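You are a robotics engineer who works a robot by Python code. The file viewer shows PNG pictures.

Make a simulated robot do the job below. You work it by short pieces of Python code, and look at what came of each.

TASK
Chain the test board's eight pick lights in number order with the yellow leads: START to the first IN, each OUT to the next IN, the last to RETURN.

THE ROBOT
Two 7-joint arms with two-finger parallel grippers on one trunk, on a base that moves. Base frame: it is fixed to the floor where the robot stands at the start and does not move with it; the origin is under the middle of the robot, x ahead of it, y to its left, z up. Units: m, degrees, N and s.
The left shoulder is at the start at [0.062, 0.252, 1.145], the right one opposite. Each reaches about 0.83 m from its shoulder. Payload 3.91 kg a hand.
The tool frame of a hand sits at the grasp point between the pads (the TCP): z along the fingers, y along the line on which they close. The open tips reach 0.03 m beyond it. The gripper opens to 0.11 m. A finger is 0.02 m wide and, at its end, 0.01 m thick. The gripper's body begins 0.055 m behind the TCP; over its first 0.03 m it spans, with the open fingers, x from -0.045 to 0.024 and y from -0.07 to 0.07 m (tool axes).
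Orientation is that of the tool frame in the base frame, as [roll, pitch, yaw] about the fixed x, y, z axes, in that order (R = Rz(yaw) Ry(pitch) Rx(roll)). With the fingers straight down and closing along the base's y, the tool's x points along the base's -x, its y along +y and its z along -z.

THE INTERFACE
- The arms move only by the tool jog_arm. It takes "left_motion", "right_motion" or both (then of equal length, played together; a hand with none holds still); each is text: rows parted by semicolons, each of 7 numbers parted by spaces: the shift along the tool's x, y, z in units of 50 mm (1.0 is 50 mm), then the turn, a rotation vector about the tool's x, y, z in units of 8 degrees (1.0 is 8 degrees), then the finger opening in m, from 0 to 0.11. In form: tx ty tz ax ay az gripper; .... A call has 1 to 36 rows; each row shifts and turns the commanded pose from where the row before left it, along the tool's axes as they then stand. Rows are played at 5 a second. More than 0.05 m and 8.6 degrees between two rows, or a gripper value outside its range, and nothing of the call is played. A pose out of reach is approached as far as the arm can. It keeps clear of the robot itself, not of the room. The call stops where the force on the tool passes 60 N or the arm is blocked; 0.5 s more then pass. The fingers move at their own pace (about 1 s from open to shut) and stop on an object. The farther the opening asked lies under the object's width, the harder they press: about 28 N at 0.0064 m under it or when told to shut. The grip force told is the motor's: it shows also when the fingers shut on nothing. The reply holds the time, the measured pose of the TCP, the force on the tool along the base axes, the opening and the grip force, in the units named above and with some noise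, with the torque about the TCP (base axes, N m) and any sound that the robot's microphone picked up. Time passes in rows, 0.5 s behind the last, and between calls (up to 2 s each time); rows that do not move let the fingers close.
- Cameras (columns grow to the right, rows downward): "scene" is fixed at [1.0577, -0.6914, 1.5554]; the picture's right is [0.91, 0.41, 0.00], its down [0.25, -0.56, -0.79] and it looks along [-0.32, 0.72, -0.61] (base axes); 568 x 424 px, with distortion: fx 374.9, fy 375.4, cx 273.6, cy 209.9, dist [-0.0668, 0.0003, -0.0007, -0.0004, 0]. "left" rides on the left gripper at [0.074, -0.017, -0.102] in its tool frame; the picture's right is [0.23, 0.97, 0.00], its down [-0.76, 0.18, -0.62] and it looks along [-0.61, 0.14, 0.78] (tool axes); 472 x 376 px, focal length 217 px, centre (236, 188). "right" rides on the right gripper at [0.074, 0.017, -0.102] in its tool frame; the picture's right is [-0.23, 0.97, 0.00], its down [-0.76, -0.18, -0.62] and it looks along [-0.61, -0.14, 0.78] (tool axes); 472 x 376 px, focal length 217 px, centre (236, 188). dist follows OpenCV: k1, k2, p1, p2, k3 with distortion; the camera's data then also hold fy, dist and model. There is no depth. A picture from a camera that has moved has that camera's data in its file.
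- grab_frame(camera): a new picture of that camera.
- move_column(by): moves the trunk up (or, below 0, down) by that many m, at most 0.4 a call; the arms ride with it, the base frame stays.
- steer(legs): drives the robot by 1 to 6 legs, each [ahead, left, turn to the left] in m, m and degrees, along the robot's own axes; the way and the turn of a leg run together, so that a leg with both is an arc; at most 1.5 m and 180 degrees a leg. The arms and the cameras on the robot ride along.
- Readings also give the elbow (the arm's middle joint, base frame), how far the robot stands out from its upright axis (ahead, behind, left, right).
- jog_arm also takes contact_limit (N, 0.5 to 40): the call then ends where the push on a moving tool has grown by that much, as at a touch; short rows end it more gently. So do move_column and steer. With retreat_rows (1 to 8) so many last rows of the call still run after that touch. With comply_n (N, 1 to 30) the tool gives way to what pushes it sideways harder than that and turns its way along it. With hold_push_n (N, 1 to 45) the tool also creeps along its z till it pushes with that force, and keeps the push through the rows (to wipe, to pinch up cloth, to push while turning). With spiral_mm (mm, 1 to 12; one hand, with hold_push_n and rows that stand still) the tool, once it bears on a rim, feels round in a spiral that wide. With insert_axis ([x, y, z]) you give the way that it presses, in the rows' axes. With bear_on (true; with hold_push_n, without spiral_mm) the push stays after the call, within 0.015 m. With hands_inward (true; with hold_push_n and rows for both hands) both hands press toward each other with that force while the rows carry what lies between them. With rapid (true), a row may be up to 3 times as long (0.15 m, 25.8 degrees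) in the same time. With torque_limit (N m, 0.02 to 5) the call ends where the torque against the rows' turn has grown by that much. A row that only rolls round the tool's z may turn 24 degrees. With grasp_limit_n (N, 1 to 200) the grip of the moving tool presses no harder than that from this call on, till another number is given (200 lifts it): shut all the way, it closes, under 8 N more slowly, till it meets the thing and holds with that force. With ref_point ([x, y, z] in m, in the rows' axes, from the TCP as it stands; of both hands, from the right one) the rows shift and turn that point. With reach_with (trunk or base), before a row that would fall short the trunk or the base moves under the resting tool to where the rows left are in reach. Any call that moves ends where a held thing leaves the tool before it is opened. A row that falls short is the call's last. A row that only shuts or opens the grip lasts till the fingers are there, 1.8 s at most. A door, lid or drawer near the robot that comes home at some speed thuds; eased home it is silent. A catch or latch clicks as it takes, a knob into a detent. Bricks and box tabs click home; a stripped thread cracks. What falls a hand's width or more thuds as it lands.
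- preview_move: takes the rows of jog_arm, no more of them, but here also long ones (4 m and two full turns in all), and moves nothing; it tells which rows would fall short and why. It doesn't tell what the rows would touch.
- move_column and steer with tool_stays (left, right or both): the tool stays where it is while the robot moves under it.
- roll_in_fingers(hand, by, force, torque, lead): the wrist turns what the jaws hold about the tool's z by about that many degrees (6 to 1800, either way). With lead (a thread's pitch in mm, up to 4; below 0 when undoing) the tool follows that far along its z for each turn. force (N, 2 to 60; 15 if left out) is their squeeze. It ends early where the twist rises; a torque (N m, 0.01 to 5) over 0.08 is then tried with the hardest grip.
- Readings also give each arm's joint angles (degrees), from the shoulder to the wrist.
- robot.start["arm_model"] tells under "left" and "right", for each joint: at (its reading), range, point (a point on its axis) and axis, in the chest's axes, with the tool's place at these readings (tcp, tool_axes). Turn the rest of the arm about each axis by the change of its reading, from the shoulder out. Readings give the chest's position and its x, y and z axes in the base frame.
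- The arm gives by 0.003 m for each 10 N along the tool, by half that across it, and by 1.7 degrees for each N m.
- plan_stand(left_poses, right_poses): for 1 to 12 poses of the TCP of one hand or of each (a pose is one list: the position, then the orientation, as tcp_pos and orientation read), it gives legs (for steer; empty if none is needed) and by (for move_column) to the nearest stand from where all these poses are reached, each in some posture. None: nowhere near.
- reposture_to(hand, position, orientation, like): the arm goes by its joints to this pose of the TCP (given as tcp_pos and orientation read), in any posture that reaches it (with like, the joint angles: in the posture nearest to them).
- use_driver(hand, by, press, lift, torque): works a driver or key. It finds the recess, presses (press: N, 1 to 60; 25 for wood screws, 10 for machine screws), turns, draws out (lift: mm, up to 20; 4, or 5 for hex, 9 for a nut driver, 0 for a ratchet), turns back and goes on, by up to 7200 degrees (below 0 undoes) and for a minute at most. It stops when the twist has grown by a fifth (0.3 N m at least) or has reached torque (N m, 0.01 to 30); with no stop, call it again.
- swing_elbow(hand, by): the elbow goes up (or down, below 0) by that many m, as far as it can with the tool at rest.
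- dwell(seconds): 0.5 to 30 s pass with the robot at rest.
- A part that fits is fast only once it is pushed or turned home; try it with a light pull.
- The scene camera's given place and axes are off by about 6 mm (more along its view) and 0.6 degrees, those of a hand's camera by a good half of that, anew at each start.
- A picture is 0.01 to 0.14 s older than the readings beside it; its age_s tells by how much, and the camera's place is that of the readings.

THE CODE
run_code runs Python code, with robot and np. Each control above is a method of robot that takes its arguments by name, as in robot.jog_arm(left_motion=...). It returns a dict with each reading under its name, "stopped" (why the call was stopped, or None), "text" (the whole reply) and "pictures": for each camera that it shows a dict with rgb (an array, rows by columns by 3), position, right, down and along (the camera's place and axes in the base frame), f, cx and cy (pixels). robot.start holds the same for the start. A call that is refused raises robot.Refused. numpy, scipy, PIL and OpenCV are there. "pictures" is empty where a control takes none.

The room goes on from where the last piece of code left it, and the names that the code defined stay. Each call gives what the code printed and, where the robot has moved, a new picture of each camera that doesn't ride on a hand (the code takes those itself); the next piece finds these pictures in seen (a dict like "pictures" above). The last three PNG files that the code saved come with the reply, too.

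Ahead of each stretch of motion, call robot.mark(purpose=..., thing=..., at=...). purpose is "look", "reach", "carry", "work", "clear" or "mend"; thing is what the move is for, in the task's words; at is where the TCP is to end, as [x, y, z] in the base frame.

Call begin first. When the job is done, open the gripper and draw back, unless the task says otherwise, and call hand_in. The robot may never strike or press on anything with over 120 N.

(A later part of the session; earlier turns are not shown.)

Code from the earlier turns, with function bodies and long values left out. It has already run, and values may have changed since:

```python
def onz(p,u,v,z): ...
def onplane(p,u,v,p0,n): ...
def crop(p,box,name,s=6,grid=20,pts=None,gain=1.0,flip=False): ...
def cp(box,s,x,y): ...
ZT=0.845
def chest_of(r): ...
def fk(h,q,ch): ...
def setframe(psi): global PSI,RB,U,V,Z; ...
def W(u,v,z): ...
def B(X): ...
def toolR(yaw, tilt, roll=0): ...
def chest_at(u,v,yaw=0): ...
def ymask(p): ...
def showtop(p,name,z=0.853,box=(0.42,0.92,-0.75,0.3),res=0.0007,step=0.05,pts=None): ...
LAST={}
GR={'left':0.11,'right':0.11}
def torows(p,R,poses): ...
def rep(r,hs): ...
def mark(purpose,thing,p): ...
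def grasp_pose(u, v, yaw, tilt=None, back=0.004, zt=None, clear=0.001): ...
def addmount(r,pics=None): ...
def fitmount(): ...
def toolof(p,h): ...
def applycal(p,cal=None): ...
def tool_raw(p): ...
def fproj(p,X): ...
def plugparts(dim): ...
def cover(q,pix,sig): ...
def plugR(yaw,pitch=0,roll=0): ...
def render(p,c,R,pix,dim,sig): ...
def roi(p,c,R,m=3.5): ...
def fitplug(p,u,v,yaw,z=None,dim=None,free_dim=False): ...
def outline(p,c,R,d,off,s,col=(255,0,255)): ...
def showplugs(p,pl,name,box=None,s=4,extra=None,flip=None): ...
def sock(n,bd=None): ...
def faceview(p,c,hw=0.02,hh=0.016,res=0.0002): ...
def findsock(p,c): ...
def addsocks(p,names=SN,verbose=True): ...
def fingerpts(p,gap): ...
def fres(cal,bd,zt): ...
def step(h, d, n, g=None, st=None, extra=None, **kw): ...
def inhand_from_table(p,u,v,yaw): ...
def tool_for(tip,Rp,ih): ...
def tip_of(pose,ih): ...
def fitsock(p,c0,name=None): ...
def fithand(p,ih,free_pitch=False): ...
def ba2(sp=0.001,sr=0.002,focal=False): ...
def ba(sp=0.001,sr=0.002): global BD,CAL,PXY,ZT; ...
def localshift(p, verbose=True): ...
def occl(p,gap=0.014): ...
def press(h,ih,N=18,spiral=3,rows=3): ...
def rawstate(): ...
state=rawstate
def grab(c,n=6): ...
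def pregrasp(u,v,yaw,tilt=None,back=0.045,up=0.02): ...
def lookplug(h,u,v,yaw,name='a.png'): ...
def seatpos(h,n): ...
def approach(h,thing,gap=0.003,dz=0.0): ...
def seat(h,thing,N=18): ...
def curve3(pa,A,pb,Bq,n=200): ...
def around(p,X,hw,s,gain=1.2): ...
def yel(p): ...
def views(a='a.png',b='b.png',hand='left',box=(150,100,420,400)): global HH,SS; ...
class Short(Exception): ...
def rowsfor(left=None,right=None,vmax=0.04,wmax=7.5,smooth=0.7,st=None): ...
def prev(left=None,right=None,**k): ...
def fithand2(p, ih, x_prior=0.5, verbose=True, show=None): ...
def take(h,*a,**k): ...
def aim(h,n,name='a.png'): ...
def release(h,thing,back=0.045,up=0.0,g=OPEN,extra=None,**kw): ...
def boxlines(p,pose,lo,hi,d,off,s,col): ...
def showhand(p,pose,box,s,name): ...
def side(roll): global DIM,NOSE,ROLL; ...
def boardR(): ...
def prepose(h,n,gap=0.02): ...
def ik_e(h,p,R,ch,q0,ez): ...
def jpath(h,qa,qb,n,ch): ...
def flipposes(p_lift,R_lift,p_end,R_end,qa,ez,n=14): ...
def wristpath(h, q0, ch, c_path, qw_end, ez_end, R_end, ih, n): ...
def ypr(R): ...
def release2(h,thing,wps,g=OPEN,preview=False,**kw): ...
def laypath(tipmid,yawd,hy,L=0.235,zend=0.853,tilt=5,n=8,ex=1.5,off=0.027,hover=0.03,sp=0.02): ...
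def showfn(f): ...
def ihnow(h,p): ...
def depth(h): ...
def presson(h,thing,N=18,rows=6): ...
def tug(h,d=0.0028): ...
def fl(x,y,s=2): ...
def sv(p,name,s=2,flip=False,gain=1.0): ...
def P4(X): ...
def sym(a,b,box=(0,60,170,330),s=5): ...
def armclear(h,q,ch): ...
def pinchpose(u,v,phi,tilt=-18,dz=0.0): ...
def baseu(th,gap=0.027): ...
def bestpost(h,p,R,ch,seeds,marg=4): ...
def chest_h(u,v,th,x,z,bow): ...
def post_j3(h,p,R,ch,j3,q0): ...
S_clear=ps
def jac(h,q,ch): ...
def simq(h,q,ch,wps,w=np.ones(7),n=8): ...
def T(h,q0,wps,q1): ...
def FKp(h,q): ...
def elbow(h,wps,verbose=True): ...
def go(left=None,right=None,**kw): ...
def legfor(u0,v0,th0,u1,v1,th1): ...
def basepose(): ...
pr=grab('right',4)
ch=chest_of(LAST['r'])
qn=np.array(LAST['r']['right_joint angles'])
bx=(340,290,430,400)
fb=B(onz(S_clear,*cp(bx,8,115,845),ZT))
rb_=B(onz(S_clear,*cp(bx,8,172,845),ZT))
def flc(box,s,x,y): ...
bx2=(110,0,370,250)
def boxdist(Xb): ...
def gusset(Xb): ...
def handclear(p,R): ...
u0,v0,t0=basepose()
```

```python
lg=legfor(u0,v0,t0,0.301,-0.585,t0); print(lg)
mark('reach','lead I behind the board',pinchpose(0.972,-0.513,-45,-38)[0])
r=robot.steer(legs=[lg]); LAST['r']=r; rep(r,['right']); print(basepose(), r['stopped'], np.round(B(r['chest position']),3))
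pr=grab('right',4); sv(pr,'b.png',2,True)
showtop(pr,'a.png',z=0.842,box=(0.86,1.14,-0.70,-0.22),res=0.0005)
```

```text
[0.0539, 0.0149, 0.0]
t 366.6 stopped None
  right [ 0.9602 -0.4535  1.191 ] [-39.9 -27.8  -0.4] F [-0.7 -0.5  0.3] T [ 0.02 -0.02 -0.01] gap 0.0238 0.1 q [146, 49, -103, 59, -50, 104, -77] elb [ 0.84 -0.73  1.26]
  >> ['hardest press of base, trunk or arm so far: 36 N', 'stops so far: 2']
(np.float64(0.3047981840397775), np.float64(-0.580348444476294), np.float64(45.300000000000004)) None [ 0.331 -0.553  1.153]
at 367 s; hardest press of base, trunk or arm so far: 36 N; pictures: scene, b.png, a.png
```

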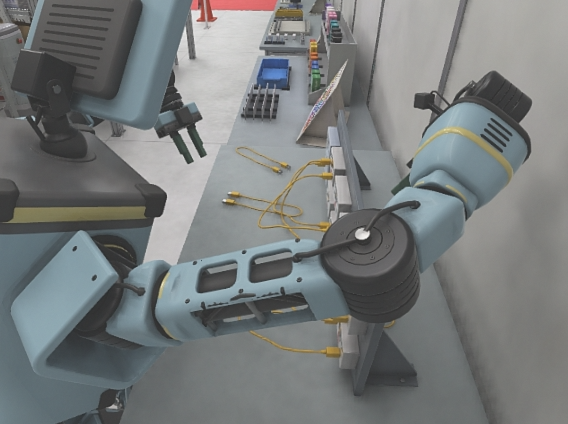

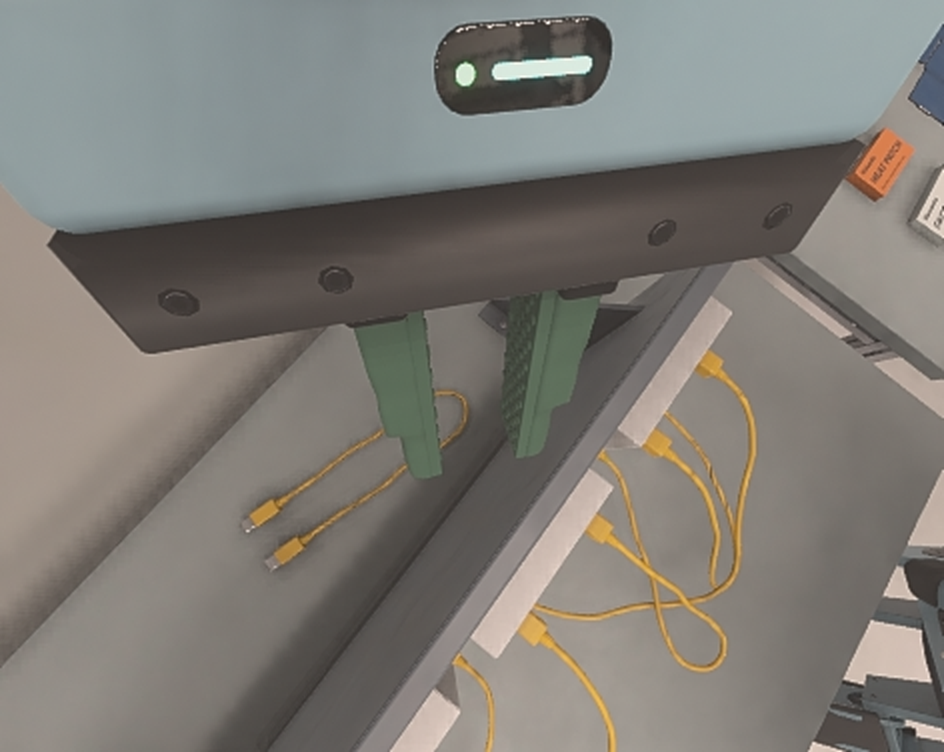

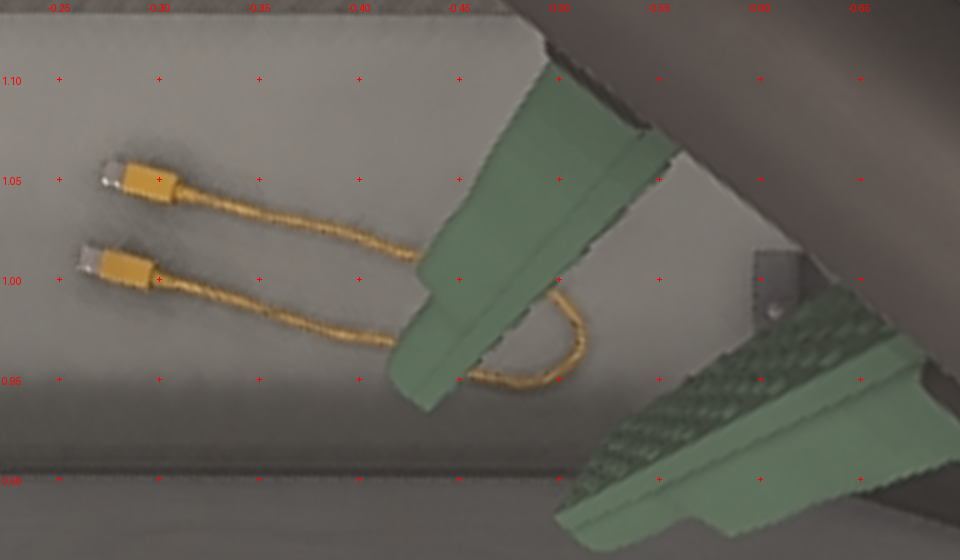

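```python
ch=chest_of(LAST['r']); qn=np.array(LAST['r']['right_joint angles'])
for phi,tl in [(-40,-34),(-42,-38),(-45,-40),(-40,-42)]:
    pp,Rp_=pinchpose(0.966,-0.511,phi,tl)
    o2=simq('right',qn,ch,[(pp+Z*0.2+U*0.004,Rp_),(pp,Rp_)])
    cs=[armclear('right',q_,ch) for q_,e_ in o2]; hc=[handclear(*fk('right',q_,ch)[:2]) for q_,e_ in o2]
    print(phi,tl,'arm %.3f cam %.3f hand %.3f'%(min(c[0] for c in cs),min(c[1] for c in cs),min(hc)),np.round(o2[-1][0]),np.round(cs[-1][3],3),np.round(cs[-1][2],3))
```

```text
-40 -34 arm 0.017 cam 0.058 hand 0.028 [ 114.   63. -110.   70.  -47.   73. -101.] [ 1.054 -0.585  1.028] [ 0.848 -0.791  1.129]
-42 -38 arm 0.023 cam 0.067 hand 0.025 [ 113.   63. -109.   68.  -43.   74. -103.] [ 1.061 -0.596  1.019] [ 0.847 -0.793  1.124]
-45 -40 arm 0.026 cam 0.071 hand 0.022 [ 112.   64. -109.   68.  -41.   72. -102.] [ 1.061 -0.606  1.015] [ 0.846 -0.799  1.122]
-40 -42 arm 0.027 cam 0.075 hand 0.023 [ 110.   62. -107.   63.  -39.   78. -108.] [ 1.073 -0.601  1.01 ] [ 0.849 -0.784  1.116]
at 367 s; hardest press of base, trunk or arm so far: 36 N; pictures: none, as the robot has not moved
```

```python
PHI,TL=-44,-39
pp,Rp_=pinchpose(0.966,-0.511,PHI,TL)
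wr=[(pp+Z*0.22+U*0.004,Rp_,0.02,0.025),(pp+Z*0.10,Rp_,0.02,0.02),(pp+Z*0.04,Rp_,0.02,0.012)]
r=go(right=wr)
qn=np.array(r['right_joint angles']); ch=chest_of(r); print('clear',np.round(armclear('right',qn,ch)[0],3))
o2=simq('right',qn,ch,[(pp,Rp_)]); print('at the bottom',np.round(armclear('right',o2[-1][0],ch)[0],3))
pr=grab('right',6); sv(pr,'b.png',2,True)
showtop(pr,'a.png',z=0.842,box=(0.92,1.03,-0.56,-0.43),res=0.00015,step=0.01)
ps=grab('scene',3); crop(ps,(280,200,568,424),'c.png',s=4,grid=100)
```

```text
t 370.5 stopped None
  right [ 0.9746 -0.5168  0.9091] [-44.1 -38.9   0.1] F [-0.4  0.3  0.8] T [ 0.04 -0.01 -0.03] gap 0.021 0.1 q [116, 66, -107, 72, -44, 75, -97] elb [ 0.84 -0.81  1.14]
  >> ["right joints allow a turn about the tool's z of: [280.0, -80.0]", 'hardest press of base, trunk or arm so far: 36 N', 'stops so far: 2']
clear 0.025
at the bottom 0.025
at 371 s; hardest press of base, trunk or arm so far: 36 N; pictures: scene, b.png, a.png, c.png
```

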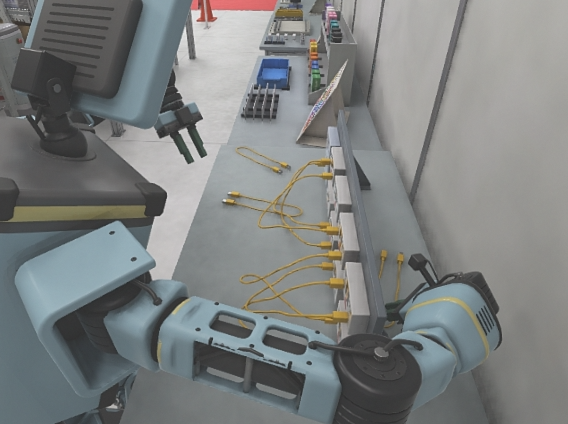

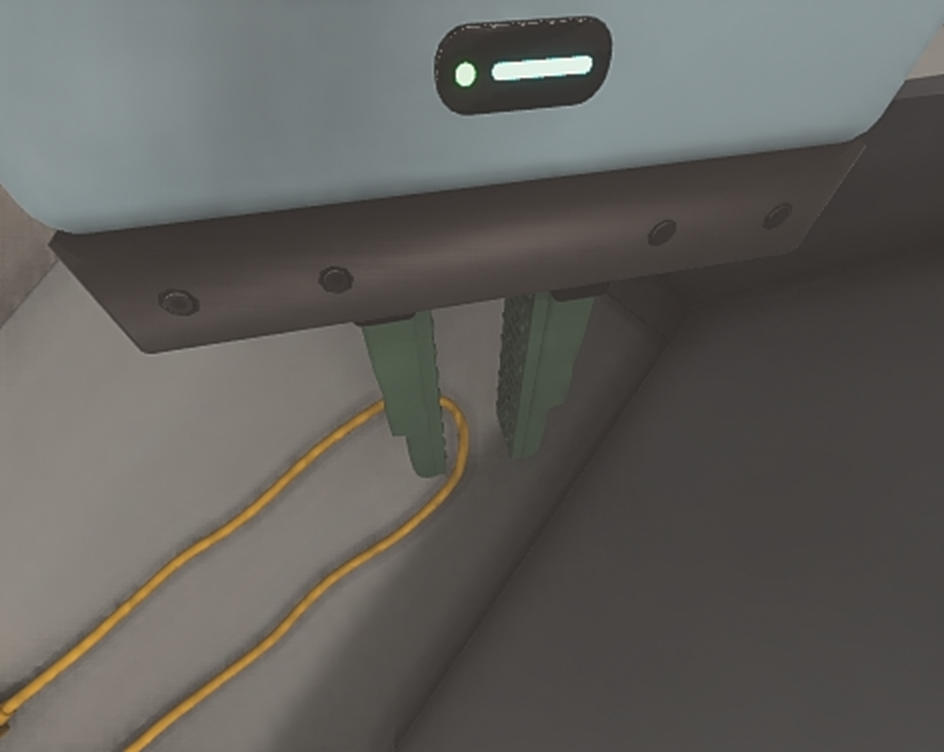

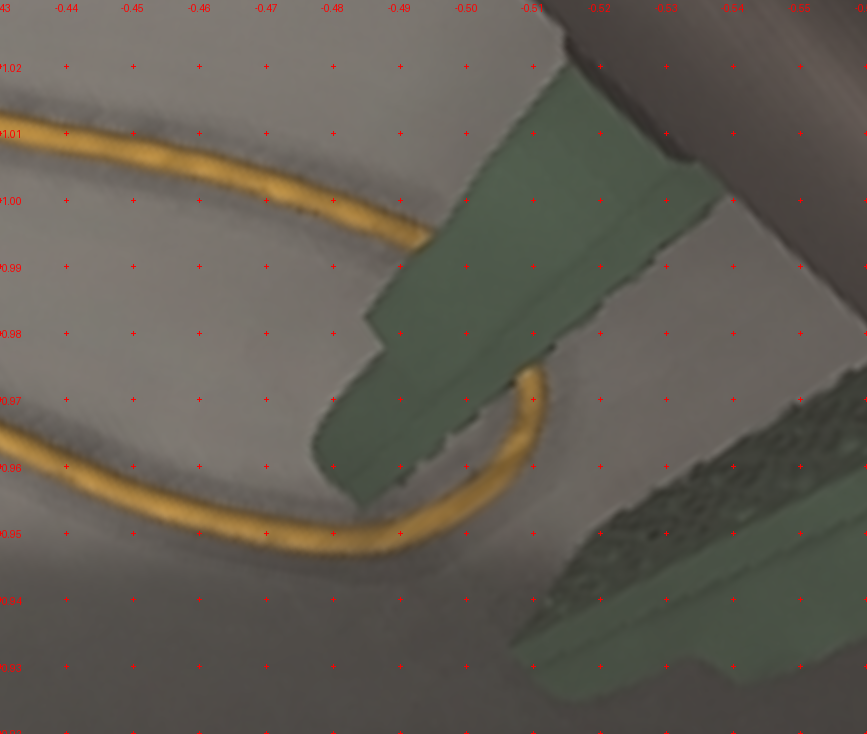

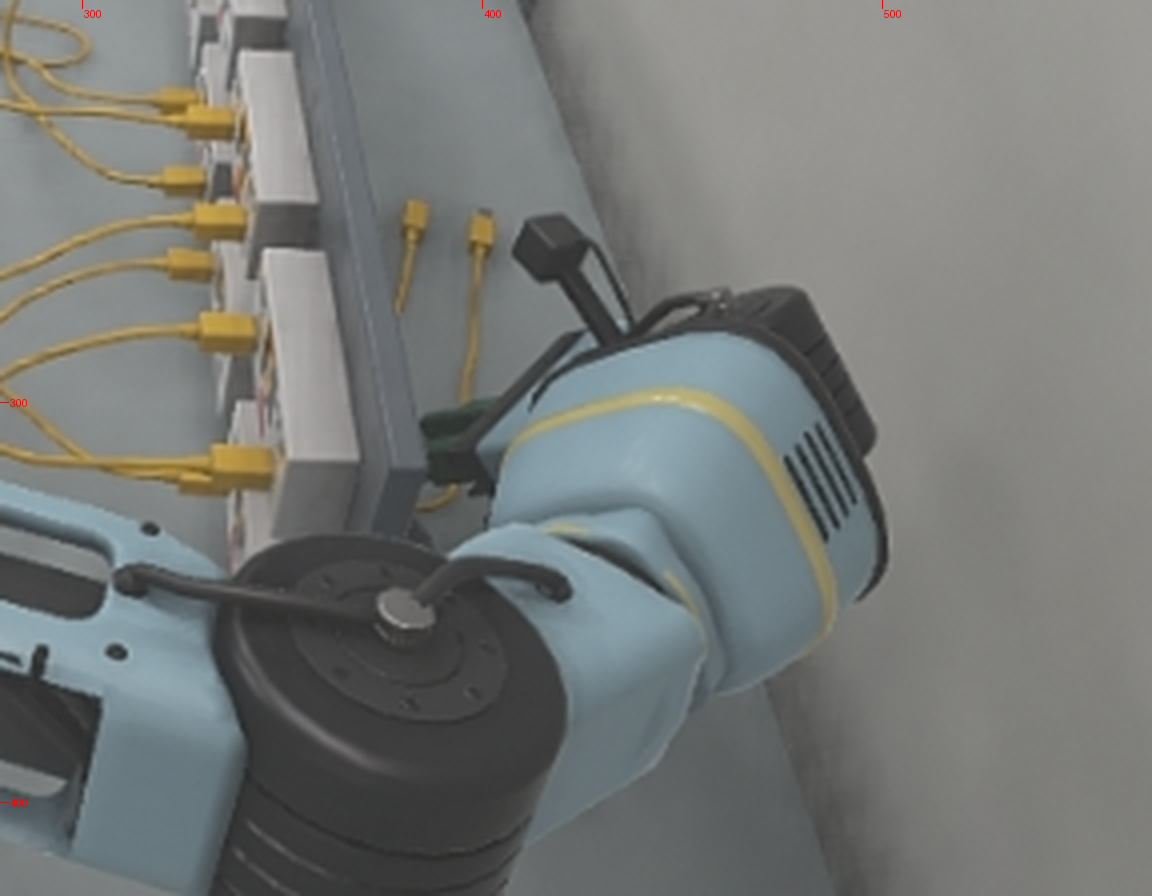

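```python
pp,Rp_=pinchpose(0.9645,-0.5085,PHI,TL,dz=-0.002)
r=go(right=[(pp+Z*0.008,Rp_,0.02,0.008),(pp,Rp_,0.02,0.002)],smooth=0.3,contact_limit=4)
pT,RT=state()['right']; print('corner',B(pT+RT@np.array([-0.01,0,0.03])))
pr=grab('right',6); crop(pr,(170,100,300,220),'a.png',s=7,grid=50,flip=True,gain=1.6)
```

```text
t 373.7 stopped stopped in row 10 (right hand): the force on the tool changed by as much as was asked; the commanded pose now lies on the row's line, as far along as the tool got
  right [ 0.9726 -0.5158  0.8699] [-44.1 -38.9   0.2] F [-0.4 -0.9  0.5] T [-0.05 -0.01  0.05] gap 0.021 0.1 q [111, 65, -106, 69, -43, 72, -101] elb [ 0.84 -0.8   1.12]
  >> ["right joints allow a turn about the tool's z of: [280.0, -70.0]", 'hardest press of base, trunk or arm so far: 36 N', 'stops so far: 2', "stopped in row 10 (right hand): the force on the tool changed by as much as was asked; the commanded pose now lies on the row's line, as far along as the tool got"]
corner [ 0.9652 -0.5096  0.8399]
at 374 s; hardest press of base, trunk or arm so far: 36 N; pictures: scene, a.png
```

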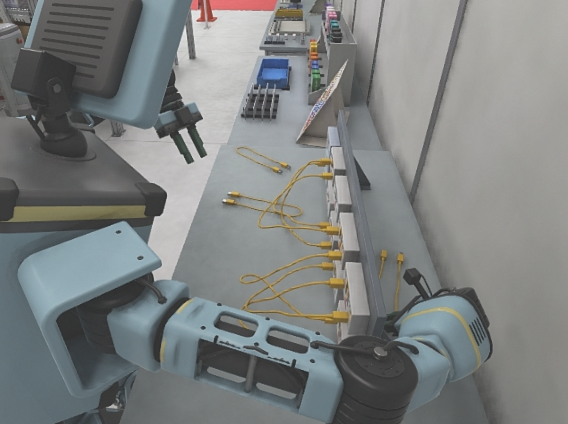

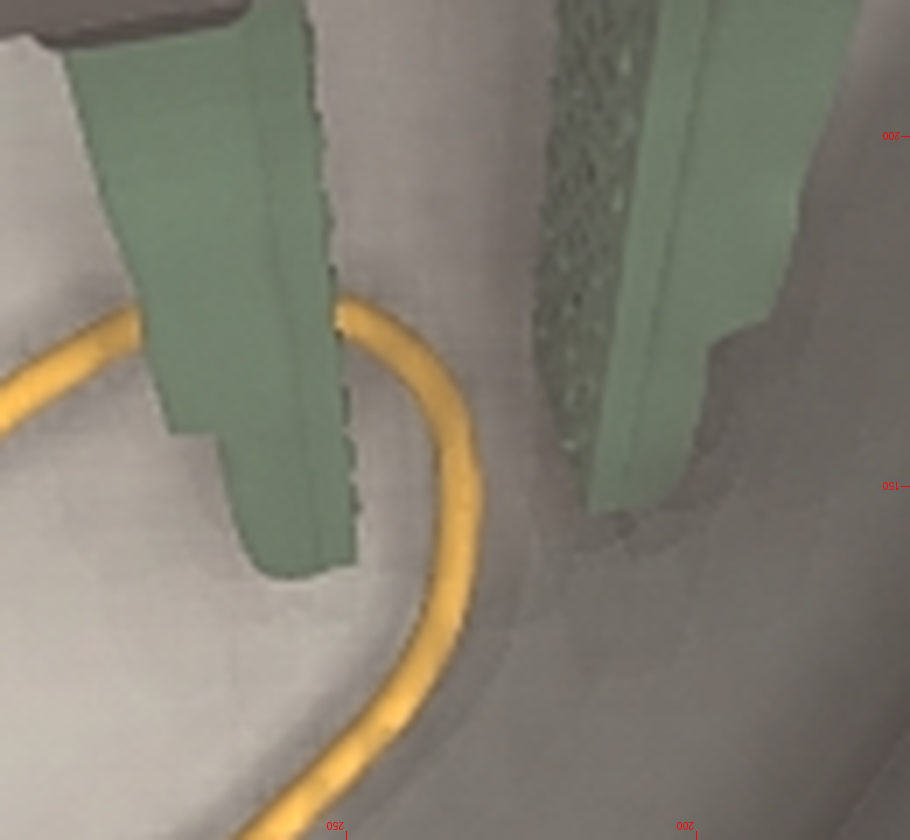

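```python
r=step('right',-Z*0.0005,1,g=0.0,extra=[(np.zeros(3),0.0)]*3)
GR['right']=0.0
pr=grab('right',6); crop(pr,(170,100,300,220),'a.png',s=7,grid=50,flip=True,gain=1.6)
```

```text
t 374.8 stopped None
  right [ 0.9723 -0.5175  0.8694] [-44.  -39.2  -0.2] F [-0.7 -0.3  0.6] T [0.01 0.02 0.01] gap 0.0027 27.9 q [111, 64, -106, 69, -43, 73, -101] elb [ 0.85 -0.8   1.12]
  >> ["right joints allow a turn about the tool's z of: [280.0, -70.0]", 'hardest press of base, trunk or arm so far: 36 N', 'stops so far: 2']
at 375 s; hardest press of base, trunk or arm so far: 36 N; pictures: scene, a.png
```

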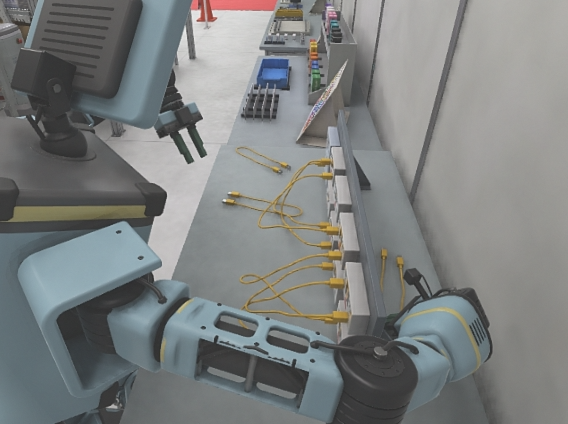

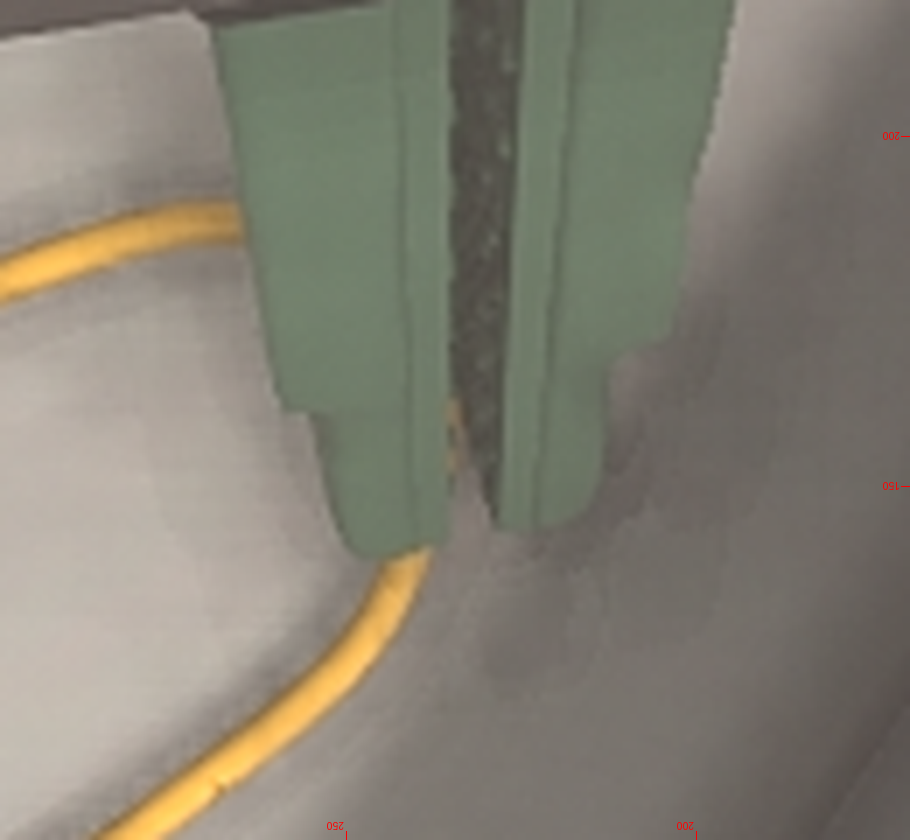

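```python
CORN=np.array([-0.009,0,0.029])
def cpose(u,v,z,phi,tl):
    R=toolR(phi,tl); return W(u,v,z)-R@CORN,R
wr=[(*cpose(0.966,-0.508,0.87,PHI,TL),0,0.006),(*cpose(0.968,-0.506,0.97,PHI,TL+2),0,0.014),(*cpose(0.982,-0.48,1.07,-40,-30),0,0.014),(*cpose(0.99,-0.485,1.13,-40,-22),0,0.012)]
z_,o=elbow('right',wr); ch=chest_of(LAST['r']); print([round(float(armclear('right',q_,ch)[0]),3) for q_,e_ in o]); 
w2=[(*cpose(0.995,-0.56,1.18,-45,-20),0,0.012),(*cpose(0.99,-0.68,1.18,-55,-20),0,0.015),(*cpose(0.91,-0.765,1.17,-70,-22),0,0.015),(*cpose(0.80,-0.765,1.13,-90,-25),0,0.015)]
elbow('right',wr+w2); n_,t_=prev(right=wr); print(n_,t_); print(prev(right=[(a,b,c) for a,b,c,d in wr+w2]))
if 'every row' in t_:
    mark('carry','lead I out from behind the board',wr[-1][0])
    r=go(right=wr)
    pr=grab('right',1); sv(pr,'a.png',2,True)
    ps=grab('scene',1); sv(ps,'b.png',2)
```

```text
forecast right lowest elbow over bench 1.13 end q [144, 53, -103, 59, -58, 105, -82] elbow [ 0.84 -0.74  1.24]
[0.024, 0.025, 0.026, 0.028, 0.031, 0.036, 0.042, 0.05, 0.057, 0.065, 0.073, 0.082, 0.089, 0.096, 0.102, 0.107, 0.112, 0.117, 0.122]
  forecast right lowest elbow over bench 1.09 end q [143, 115, -67, 123, -56, 114, -22] elbow [ 0.67 -1.01  1.1 ]
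28 every row is in reach
(22, 'right hand would fall short: row 15, 16, 17, 18 (row 15: joint 1, 6 at its end (1 is at the shoulder); short by 0.026 m and 3.0 degrees; another posture of the arm reaches the last pose; with reach_with the robot looks for a place from which the rows are in reach)')
t 380.7 stopped None
  right [ 0.99   -0.4856  1.1582] [-39.9 -22.   -0. ] F [-0.2 -0.6 -0.5] T [ 0.01 -0.    0.  ] gap 0.003 27.4 q [143, 53, -102, 60, -58, 105, -82] elb [ 0.85 -0.75  1.24]
  >> ["right joints allow a turn about the tool's z of: [260.0, -90.0]", 'hardest press of base, trunk or arm so far: 36 N', 'stops so far: 2']
at 382 s; hardest press of base, trunk or arm so far: 36 N; pictures: scene, a.png, b.png
```

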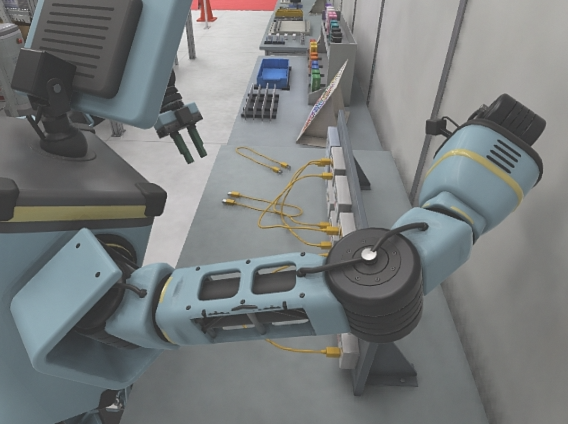

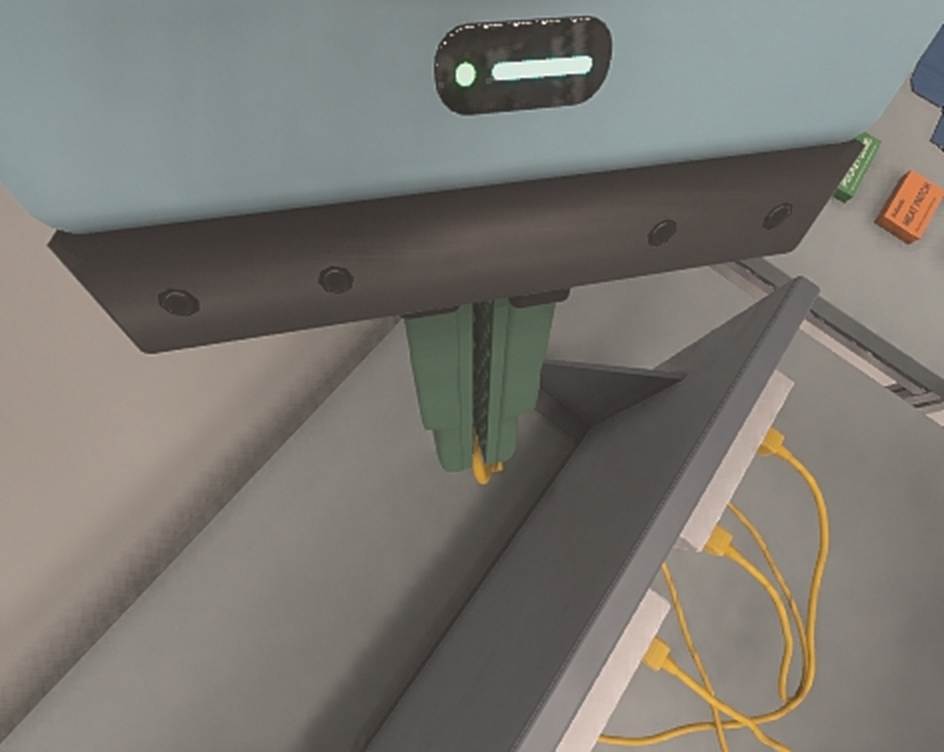

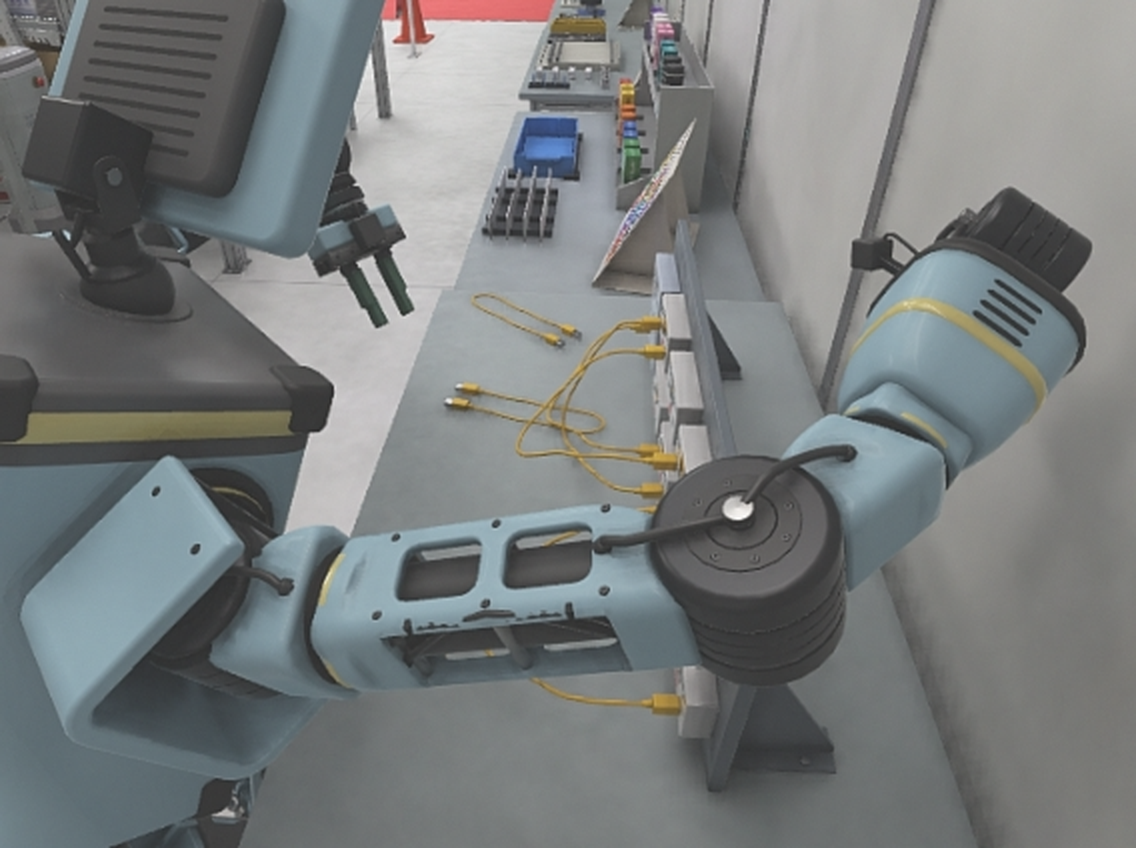

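```python
for tl,yw in [(0,-90),(12,-90),(10,-70),(20,-70)]:
    w2=[(*cpose(1.0,-0.55,1.17,-45,-14),0,0.014),(*cpose(0.995,-0.68,1.17,-55,(tl-14)/2),0,0.016),(*cpose(0.92,-0.765,1.15,(yw-55)/2,tl),0,0.016),(*cpose(0.81,-0.765,1.125,yw,tl),0,0.016)]
    print(tl,yw); z_,o=elbow('right',w2); print('  ',prev(right=w2))
    # base back under the resting tool
    q_=o[-1][0]; u0,v0,t0=basepose()
    for k in np.linspace(0,1,13)[1:]:
        ch_=chest_at(u0+(0.218-u0)*k,v0+(-0.57-v0)*k,t0*(1-k)); q_=simq('right',q_,ch_,[w2[-1]])[-1][0]
    print('   after drive',np.round(q_))
    o3=simq('right',q_,ch_,[cpose(0.80,-0.765,1.08,-90,-5),cpose(0.68,-0.765,1.02,-90,-18),cpose(0.565,-0.765,0.85,-90,-30)])
    print('   lay',np.round(o3[-1][0]),np.round(o3[-1][1],2),'lowest elbow',round(min(e_[2] for _,e_ in o3),2))
```

```text
0 -90
  forecast right lowest elbow over bench 1.15 end q [165, 93, -108, 129, -71, 114, -4] elbow [ 0.77 -0.94  1.15]
   (31, 'right hand would fall short: row 15, 16, 17, 18, 19, 20, 21, 22, 23, 24, 25, 26, 27, 28, 29, 31 (row 15: joint 1, 6 at its end (1 is at the shoulder); short by 0.006 m and 1.0 degrees; another posture of the arm reaches the last pose; with reach_with the robot looks for a place from which the rows are in reach)')
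   after drive [-34. 145.  75.  82. -66.  95. -45.]
   lay [-60. 111.  63. 134. -89.  46. -31.] [ 0.42 -1.12  1.14] lowest elbow 1.14
12 -90
  forecast right lowest elbow over bench 1.19 end q [166, 83, -118, 129, -71, 114, 3] elbow [ 0.8  -0.91  1.19]
   (30, 'right hand would fall short: row 15, 16, 17, 18, 19, 20, 21, 22, 23, 24, 25, 26, 27, 28, 29 (row 15: joint 1, 6 at its end (1 is at the shoulder); short by 0.016 m and 2.0 degrees; another posture of the arm reaches the last pose; with reach_with the robot looks for a place from which the rows are in reach)')
   after drive [ 146.   18. -109.   64.  -70.  102.  -49.]
   lay [ 120.   69. -117.  134.  -89.   46.  -31.] [ 0.42 -1.12  1.14] lowest elbow 1.14
10 -70
  forecast right lowest elbow over bench 1.18 end q [166, 85, -115, 132, -73, 114, -17] elbow [ 0.79 -0.92  1.18]
   (31, 'right hand would fall short: row 15, 16, 17, 18, 19, 20, 21, 22, 23, 24, 25, 26, 27, 28, 29 (row 15: joint 1, 6 at its end (1 is at the shoulder); short by 0.012 m and 1.0 degrees; another posture of the arm reaches the last pose; with reach_with the robot looks for a place from which the rows are in reach)')
   after drive [ 146.   22. -107.   70.  -71.   99.  -66.]
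   lay [ 121.   69. -117.  134.  -89.   46.  -31.] [ 0.42 -1.12  1.14] lowest elbow 1.14
20 -70
  forecast right lowest elbow over bench 1.21 end q [167, 77, -123, 134, -74, 114, -11] elbow [ 0.8  -0.89  1.21]
   (31, 'right hand would fall short: row 15, 16, 17, 18, 19, 20, 21, 22, 23, 24, 25, 26, 27, 28, 29, 30 (row 15: joint 1, 6 at its end (1 is at the shoulder); short by 0.015 m and 3.0 degrees; another posture of the arm reaches the last pose; with reach_with the robot looks for a place from which the rows are in reach)')
   after drive [ 148.   19. -111.   73.  -76.  100.  -63.]
   lay [ 120.   69. -117.  134.  -89.   46.  -31.] [ 0.42 -1.12  1.14] lowest elbow 1.14
at 393 s; hardest press of base, trunk or arm so far: 36 N; pictures: scene
```

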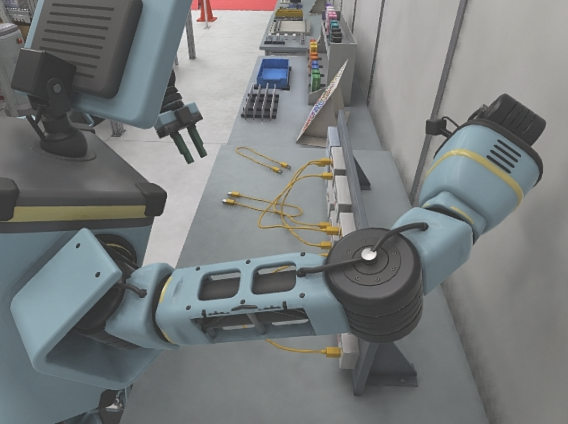

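```python
for bv in (-0.45,-0.49,-0.53):
    ch_=chest_at(0.218,bv,0)
    for (pu,pv,yw) in [(0.76,-0.72,-25),(0.76,-0.72,-10),(0.78,-0.72,0),(0.745,-0.70,-30)]:
        pg_,Rg_=grasp_pose(pu,pv,yw,42,0.006)
        qq,e=post_j3('left',pg_,Rg_,ch_,-105,np.array([105,-10,-100,80,30,-80,95.]))
        print(bv,pu,pv,yw,np.round(qq),round(e,3),np.round(B(fk('left',qq,ch_)[2][3]),2))
    pg_,Rg_=W(0.825,-0.469,0.926),toolR(0,50)
    qq,e=post_j3('right',pg_,Rg_,ch_,-110,np.array([120,10,-110,90,-130,70,-90.])); print('   L3out right',np.round(qq),round(e,3),np.round(B(fk('right',qq,ch_)[2][3]),2))
    pg_,Rg_=grasp_pose(0.72,-0.79,-25,53,0.004)
    qq,e=post_j3('right',pg_,Rg_,ch_,-120,np.array([120,60,-120,120,-140,60,-90.])); print('   right pick',np.round(qq),round(e,3),np.round(B(fk('right',qq,ch_)[2][3]),2))
```

```text
-0.45 0.76 -0.72 -25 [ 99. -23. -96.  58.  37. -63.  70.] 0.157 [ 0.56 -0.36  1.06]
-0.45 0.76 -0.72 -10 [ 95. -23. -91.  60.  28. -72.  81.] 0.854 [ 0.55 -0.36  1.04]
-0.45 0.78 -0.72 0 [ 95. -23. -91.  58.  27. -73.  87.] 1.47 [ 0.56 -0.36  1.04]
-0.45 0.745 -0.7 -30 [ 107.  -19. -105.   68.   44.  -58.   76.] 0.0 [ 0.58 -0.33  1.09]
   L3out right [ 119.   13. -110.   96. -143.   72.  -79.] 0.0 [ 0.61 -0.75  1.15]
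   right pick [ 120.   57. -129.  129. -164.   82.  -60.] 0.133 [ 0.48 -0.97  1.14]
-0.49 0.76 -0.72 -25 [ 107.  -17. -105.   69.   44.  -61.   79.] 0.0 [ 0.58 -0.36  1.09]
-0.49 0.76 -0.72 -10 [ 102.  -23. -100.   61.   38.  -73.   87.] 0.057 [ 0.56 -0.39  1.07]
-0.49 0.78 -0.72 0 [ 96. -23. -92.  57.  29. -77.  87.] 0.614 [ 0.56 -0.4   1.05]
-0.49 0.745 -0.7 -30 [ 108.  -11. -105.   79.   42.  -60.   78.] 0.0 [ 0.6  -0.33  1.09]
   L3out right [ 118.    7. -110.   90. -140.   72.  -79.] 0.0 [ 0.61 -0.75  1.15]
   right pick [ 112.   52. -120.  129. -164.   89.  -61.] 0.005 [ 0.5  -0.99  1.12]
-0.53 0.76 -0.72 -25 [ 108.  -10. -105.   79.   41.  -62.   81.] 0.0 [ 0.6  -0.36  1.09]
-0.53 0.76 -0.72 -10 [ 107.  -16. -105.   72.   42.  -73.   93.] 0.0 [ 0.59 -0.4   1.09]
-0.53 0.78 -0.72 0 [ 106.  -22. -105.   61.   44.  -75.   95.] 0.0 [ 0.57 -0.43  1.09]
-0.53 0.745 -0.7 -30 [ 108.   -4. -105.   87.   40.  -61.   80.] 0.0 [ 0.61 -0.33  1.09]
   L3out right [ 118.   -0. -110.   84. -138.   72.  -79.] 0.0 [ 0.61 -0.75  1.15]
   right pick [ 112.   44. -120.  128. -161.   94.  -57.] 0.0 [ 0.54 -0.99  1.11]
at 393 s; hardest press of base, trunk or arm so far: 36 N; pictures: none, as the robot has not moved
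```

```python
print(LAST['r']['right_finger_gap'])
mark('carry','lead I round the board to the free bench',W(0.80,-0.765,1.12))
r=go(right=[(*cpose(0.995,-0.50,1.17,-43,-10),0,0.01)])
u0,v0,t0=basepose()
l1=legfor(u0,v0,t0,0.285,-0.565,24); l2=legfor(0.285,-0.565,24,0.218,-0.535,0); print(l1,l2)
if r['right_finger_gap']>0.002 and r['stopped'] is None:
    r=robot.steer(legs=[l1,l2]); LAST['r']=r; rep(r,['left','right']); print(basepose())
    ps=grab('scene',1); sv(ps,'b.png',2)
    pl=grab('left',1); sv(pl,'a.png',2,True)
```

```text
0.003
t 396.1 stopped None
  right [ 0.9929 -0.4965  1.2013] [-42.9  -9.8  -0.1] F [-0.1  0.5  0. ] T [ 0.04 -0.   -0.01] gap 0.003 27.8 q [150, 50, -104, 60, -67, 110, -78] elb [ 0.83 -0.74  1.27]
  >> ["right joints allow a turn about the tool's z of: [260.0, -90.0]", 'hardest press of base, trunk or arm so far: 36 N', 'stops so far: 2']
[-0.0079, 0.0239, -21.3] [-0.0597, 0.0436, -24.0]
t 399.4 stopped None
  left [ 0.6276 -0.4151  1.1017] [-82.6  34.7  -0.2] F [-0.4  0.6 -0.1] T [-0.01 -0.01 -0.03] gap 0.0321 0.1 q [108, 51, -58, 124, 105, -80, -8] elb [ 0.51 -0.05  1.13]
  right [ 0.7595 -0.9747  1.2008] [-88.6  -9.8  -0.1] F [-0.2  0.2 -0.9] T [ 0.03 -0.    0.01] gap 0.0029 28.1 q [150, 50, -104, 60, -67, 110, -78] elb [ 0.47 -1.03  1.27]
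  >> ['hardest press of base, trunk or arm so far: 36 N', 'stops so far: 2']
(np.float64(0.21633713232552385), np.float64(-0.5363082091271482), np.float64(-0.20000000000000284))
at 401 s; hardest press of base, trunk or arm so far: 36 N; pictures: scene, b.png, a.png
```

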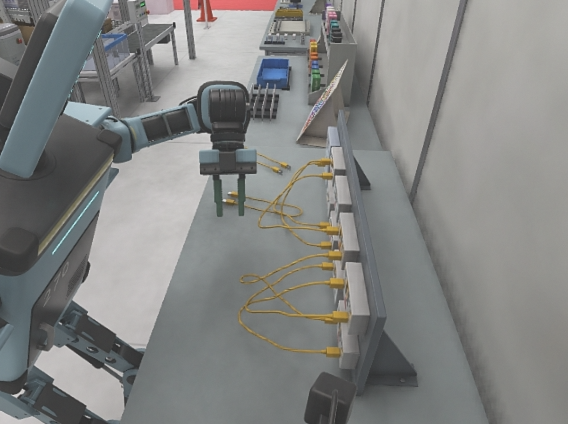

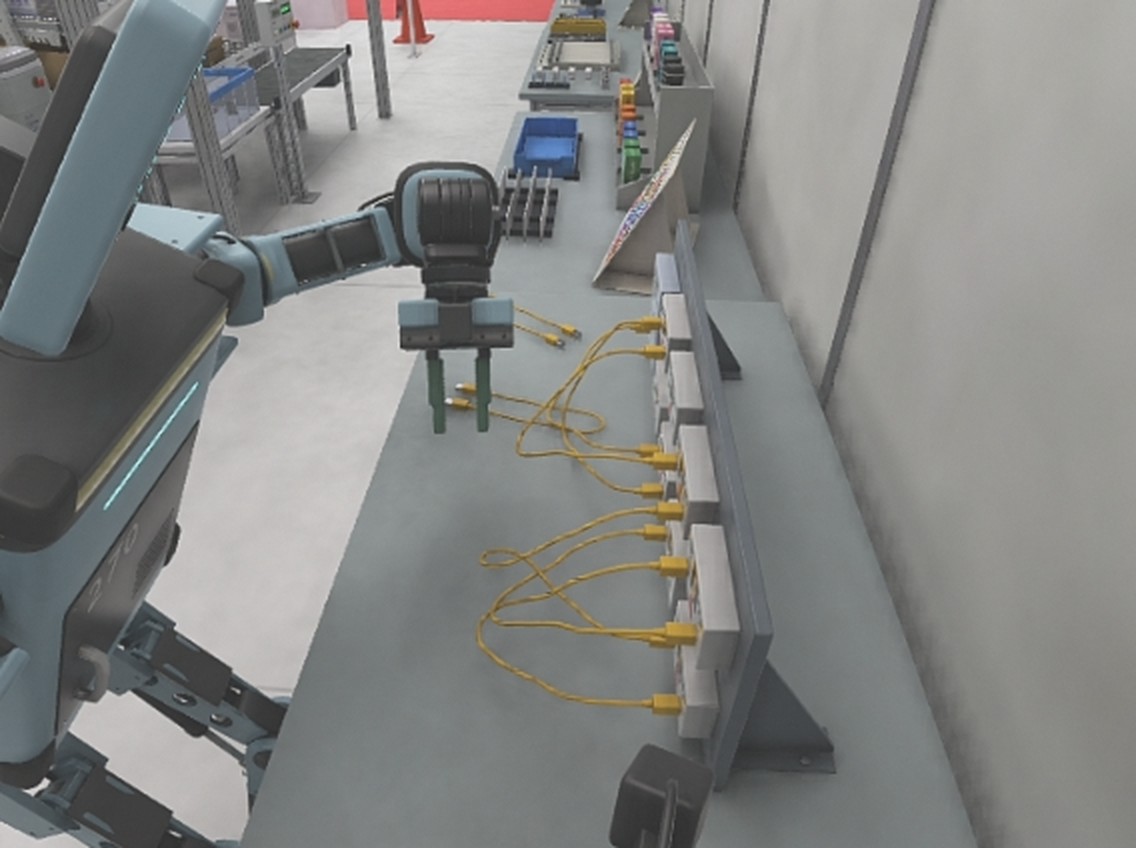

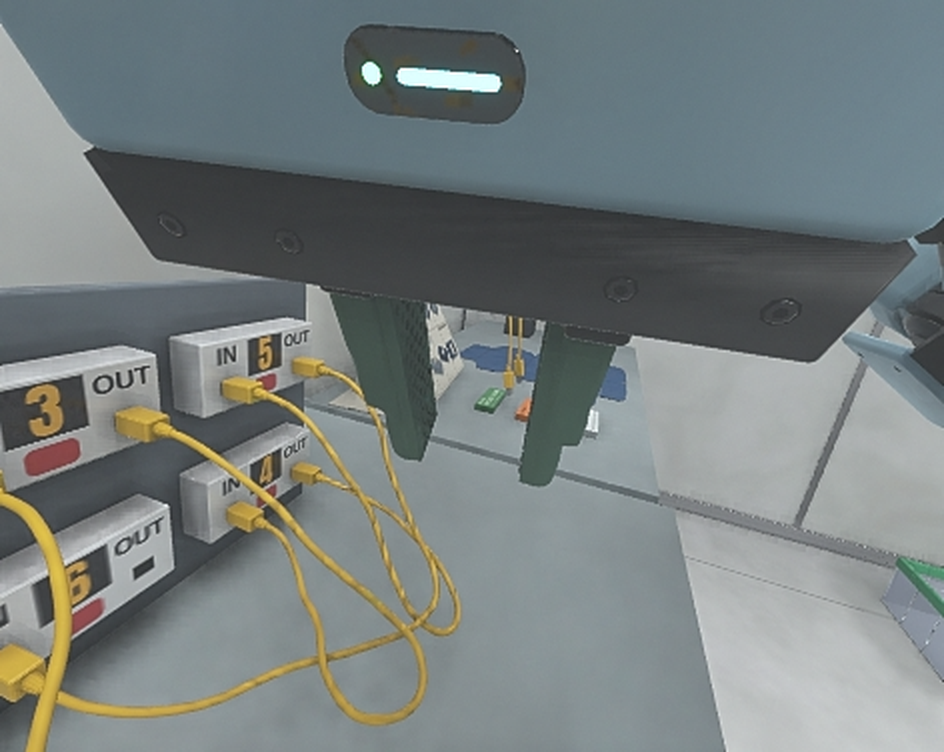

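```python
wr=[(*cpose(0.785,-0.87,1.155,-90,-18),0,0.016),(*cpose(0.80,-0.765,1.115,-90,-25),0,0.012)]
elbow('right',wr)
r=go(right=wr)
pl=grab('left',1); ps=grab('scene',1)
crop(pl,(190,110,300,230),'a.png',s=8,grid=20,flip=True); crop(ps,(240,280,400,424),'b.png',s=6,grid=20)
pr=grab('right',1); sv(pr,'c.png',2,True)
```

```text
forecast right lowest elbow over bench 1.25 end q [139, 39, -98, 71, -54, 88, -57] elbow [ 0.53 -0.98  1.25]
t 409.2 stopped None
  right [ 0.7993 -0.7672  1.1461] [-89.8 -24.8  -0.2] F [ 0.1 -0.1  0.5] T [0.   0.01 0.02] gap 0.003 27.5 q [138, 39, -96, 71, -56, 89, -56] elb [ 0.53 -0.98  1.25]
  >> ["right joints allow a turn about the tool's z of: [250.0, -120.0]", 'hardest press of base, trunk or arm so far: 36 N', 'stops so far: 2']
at 412 s; hardest press of base, trunk or arm so far: 36 N; pictures: scene, a.png, b.png, c.png
```

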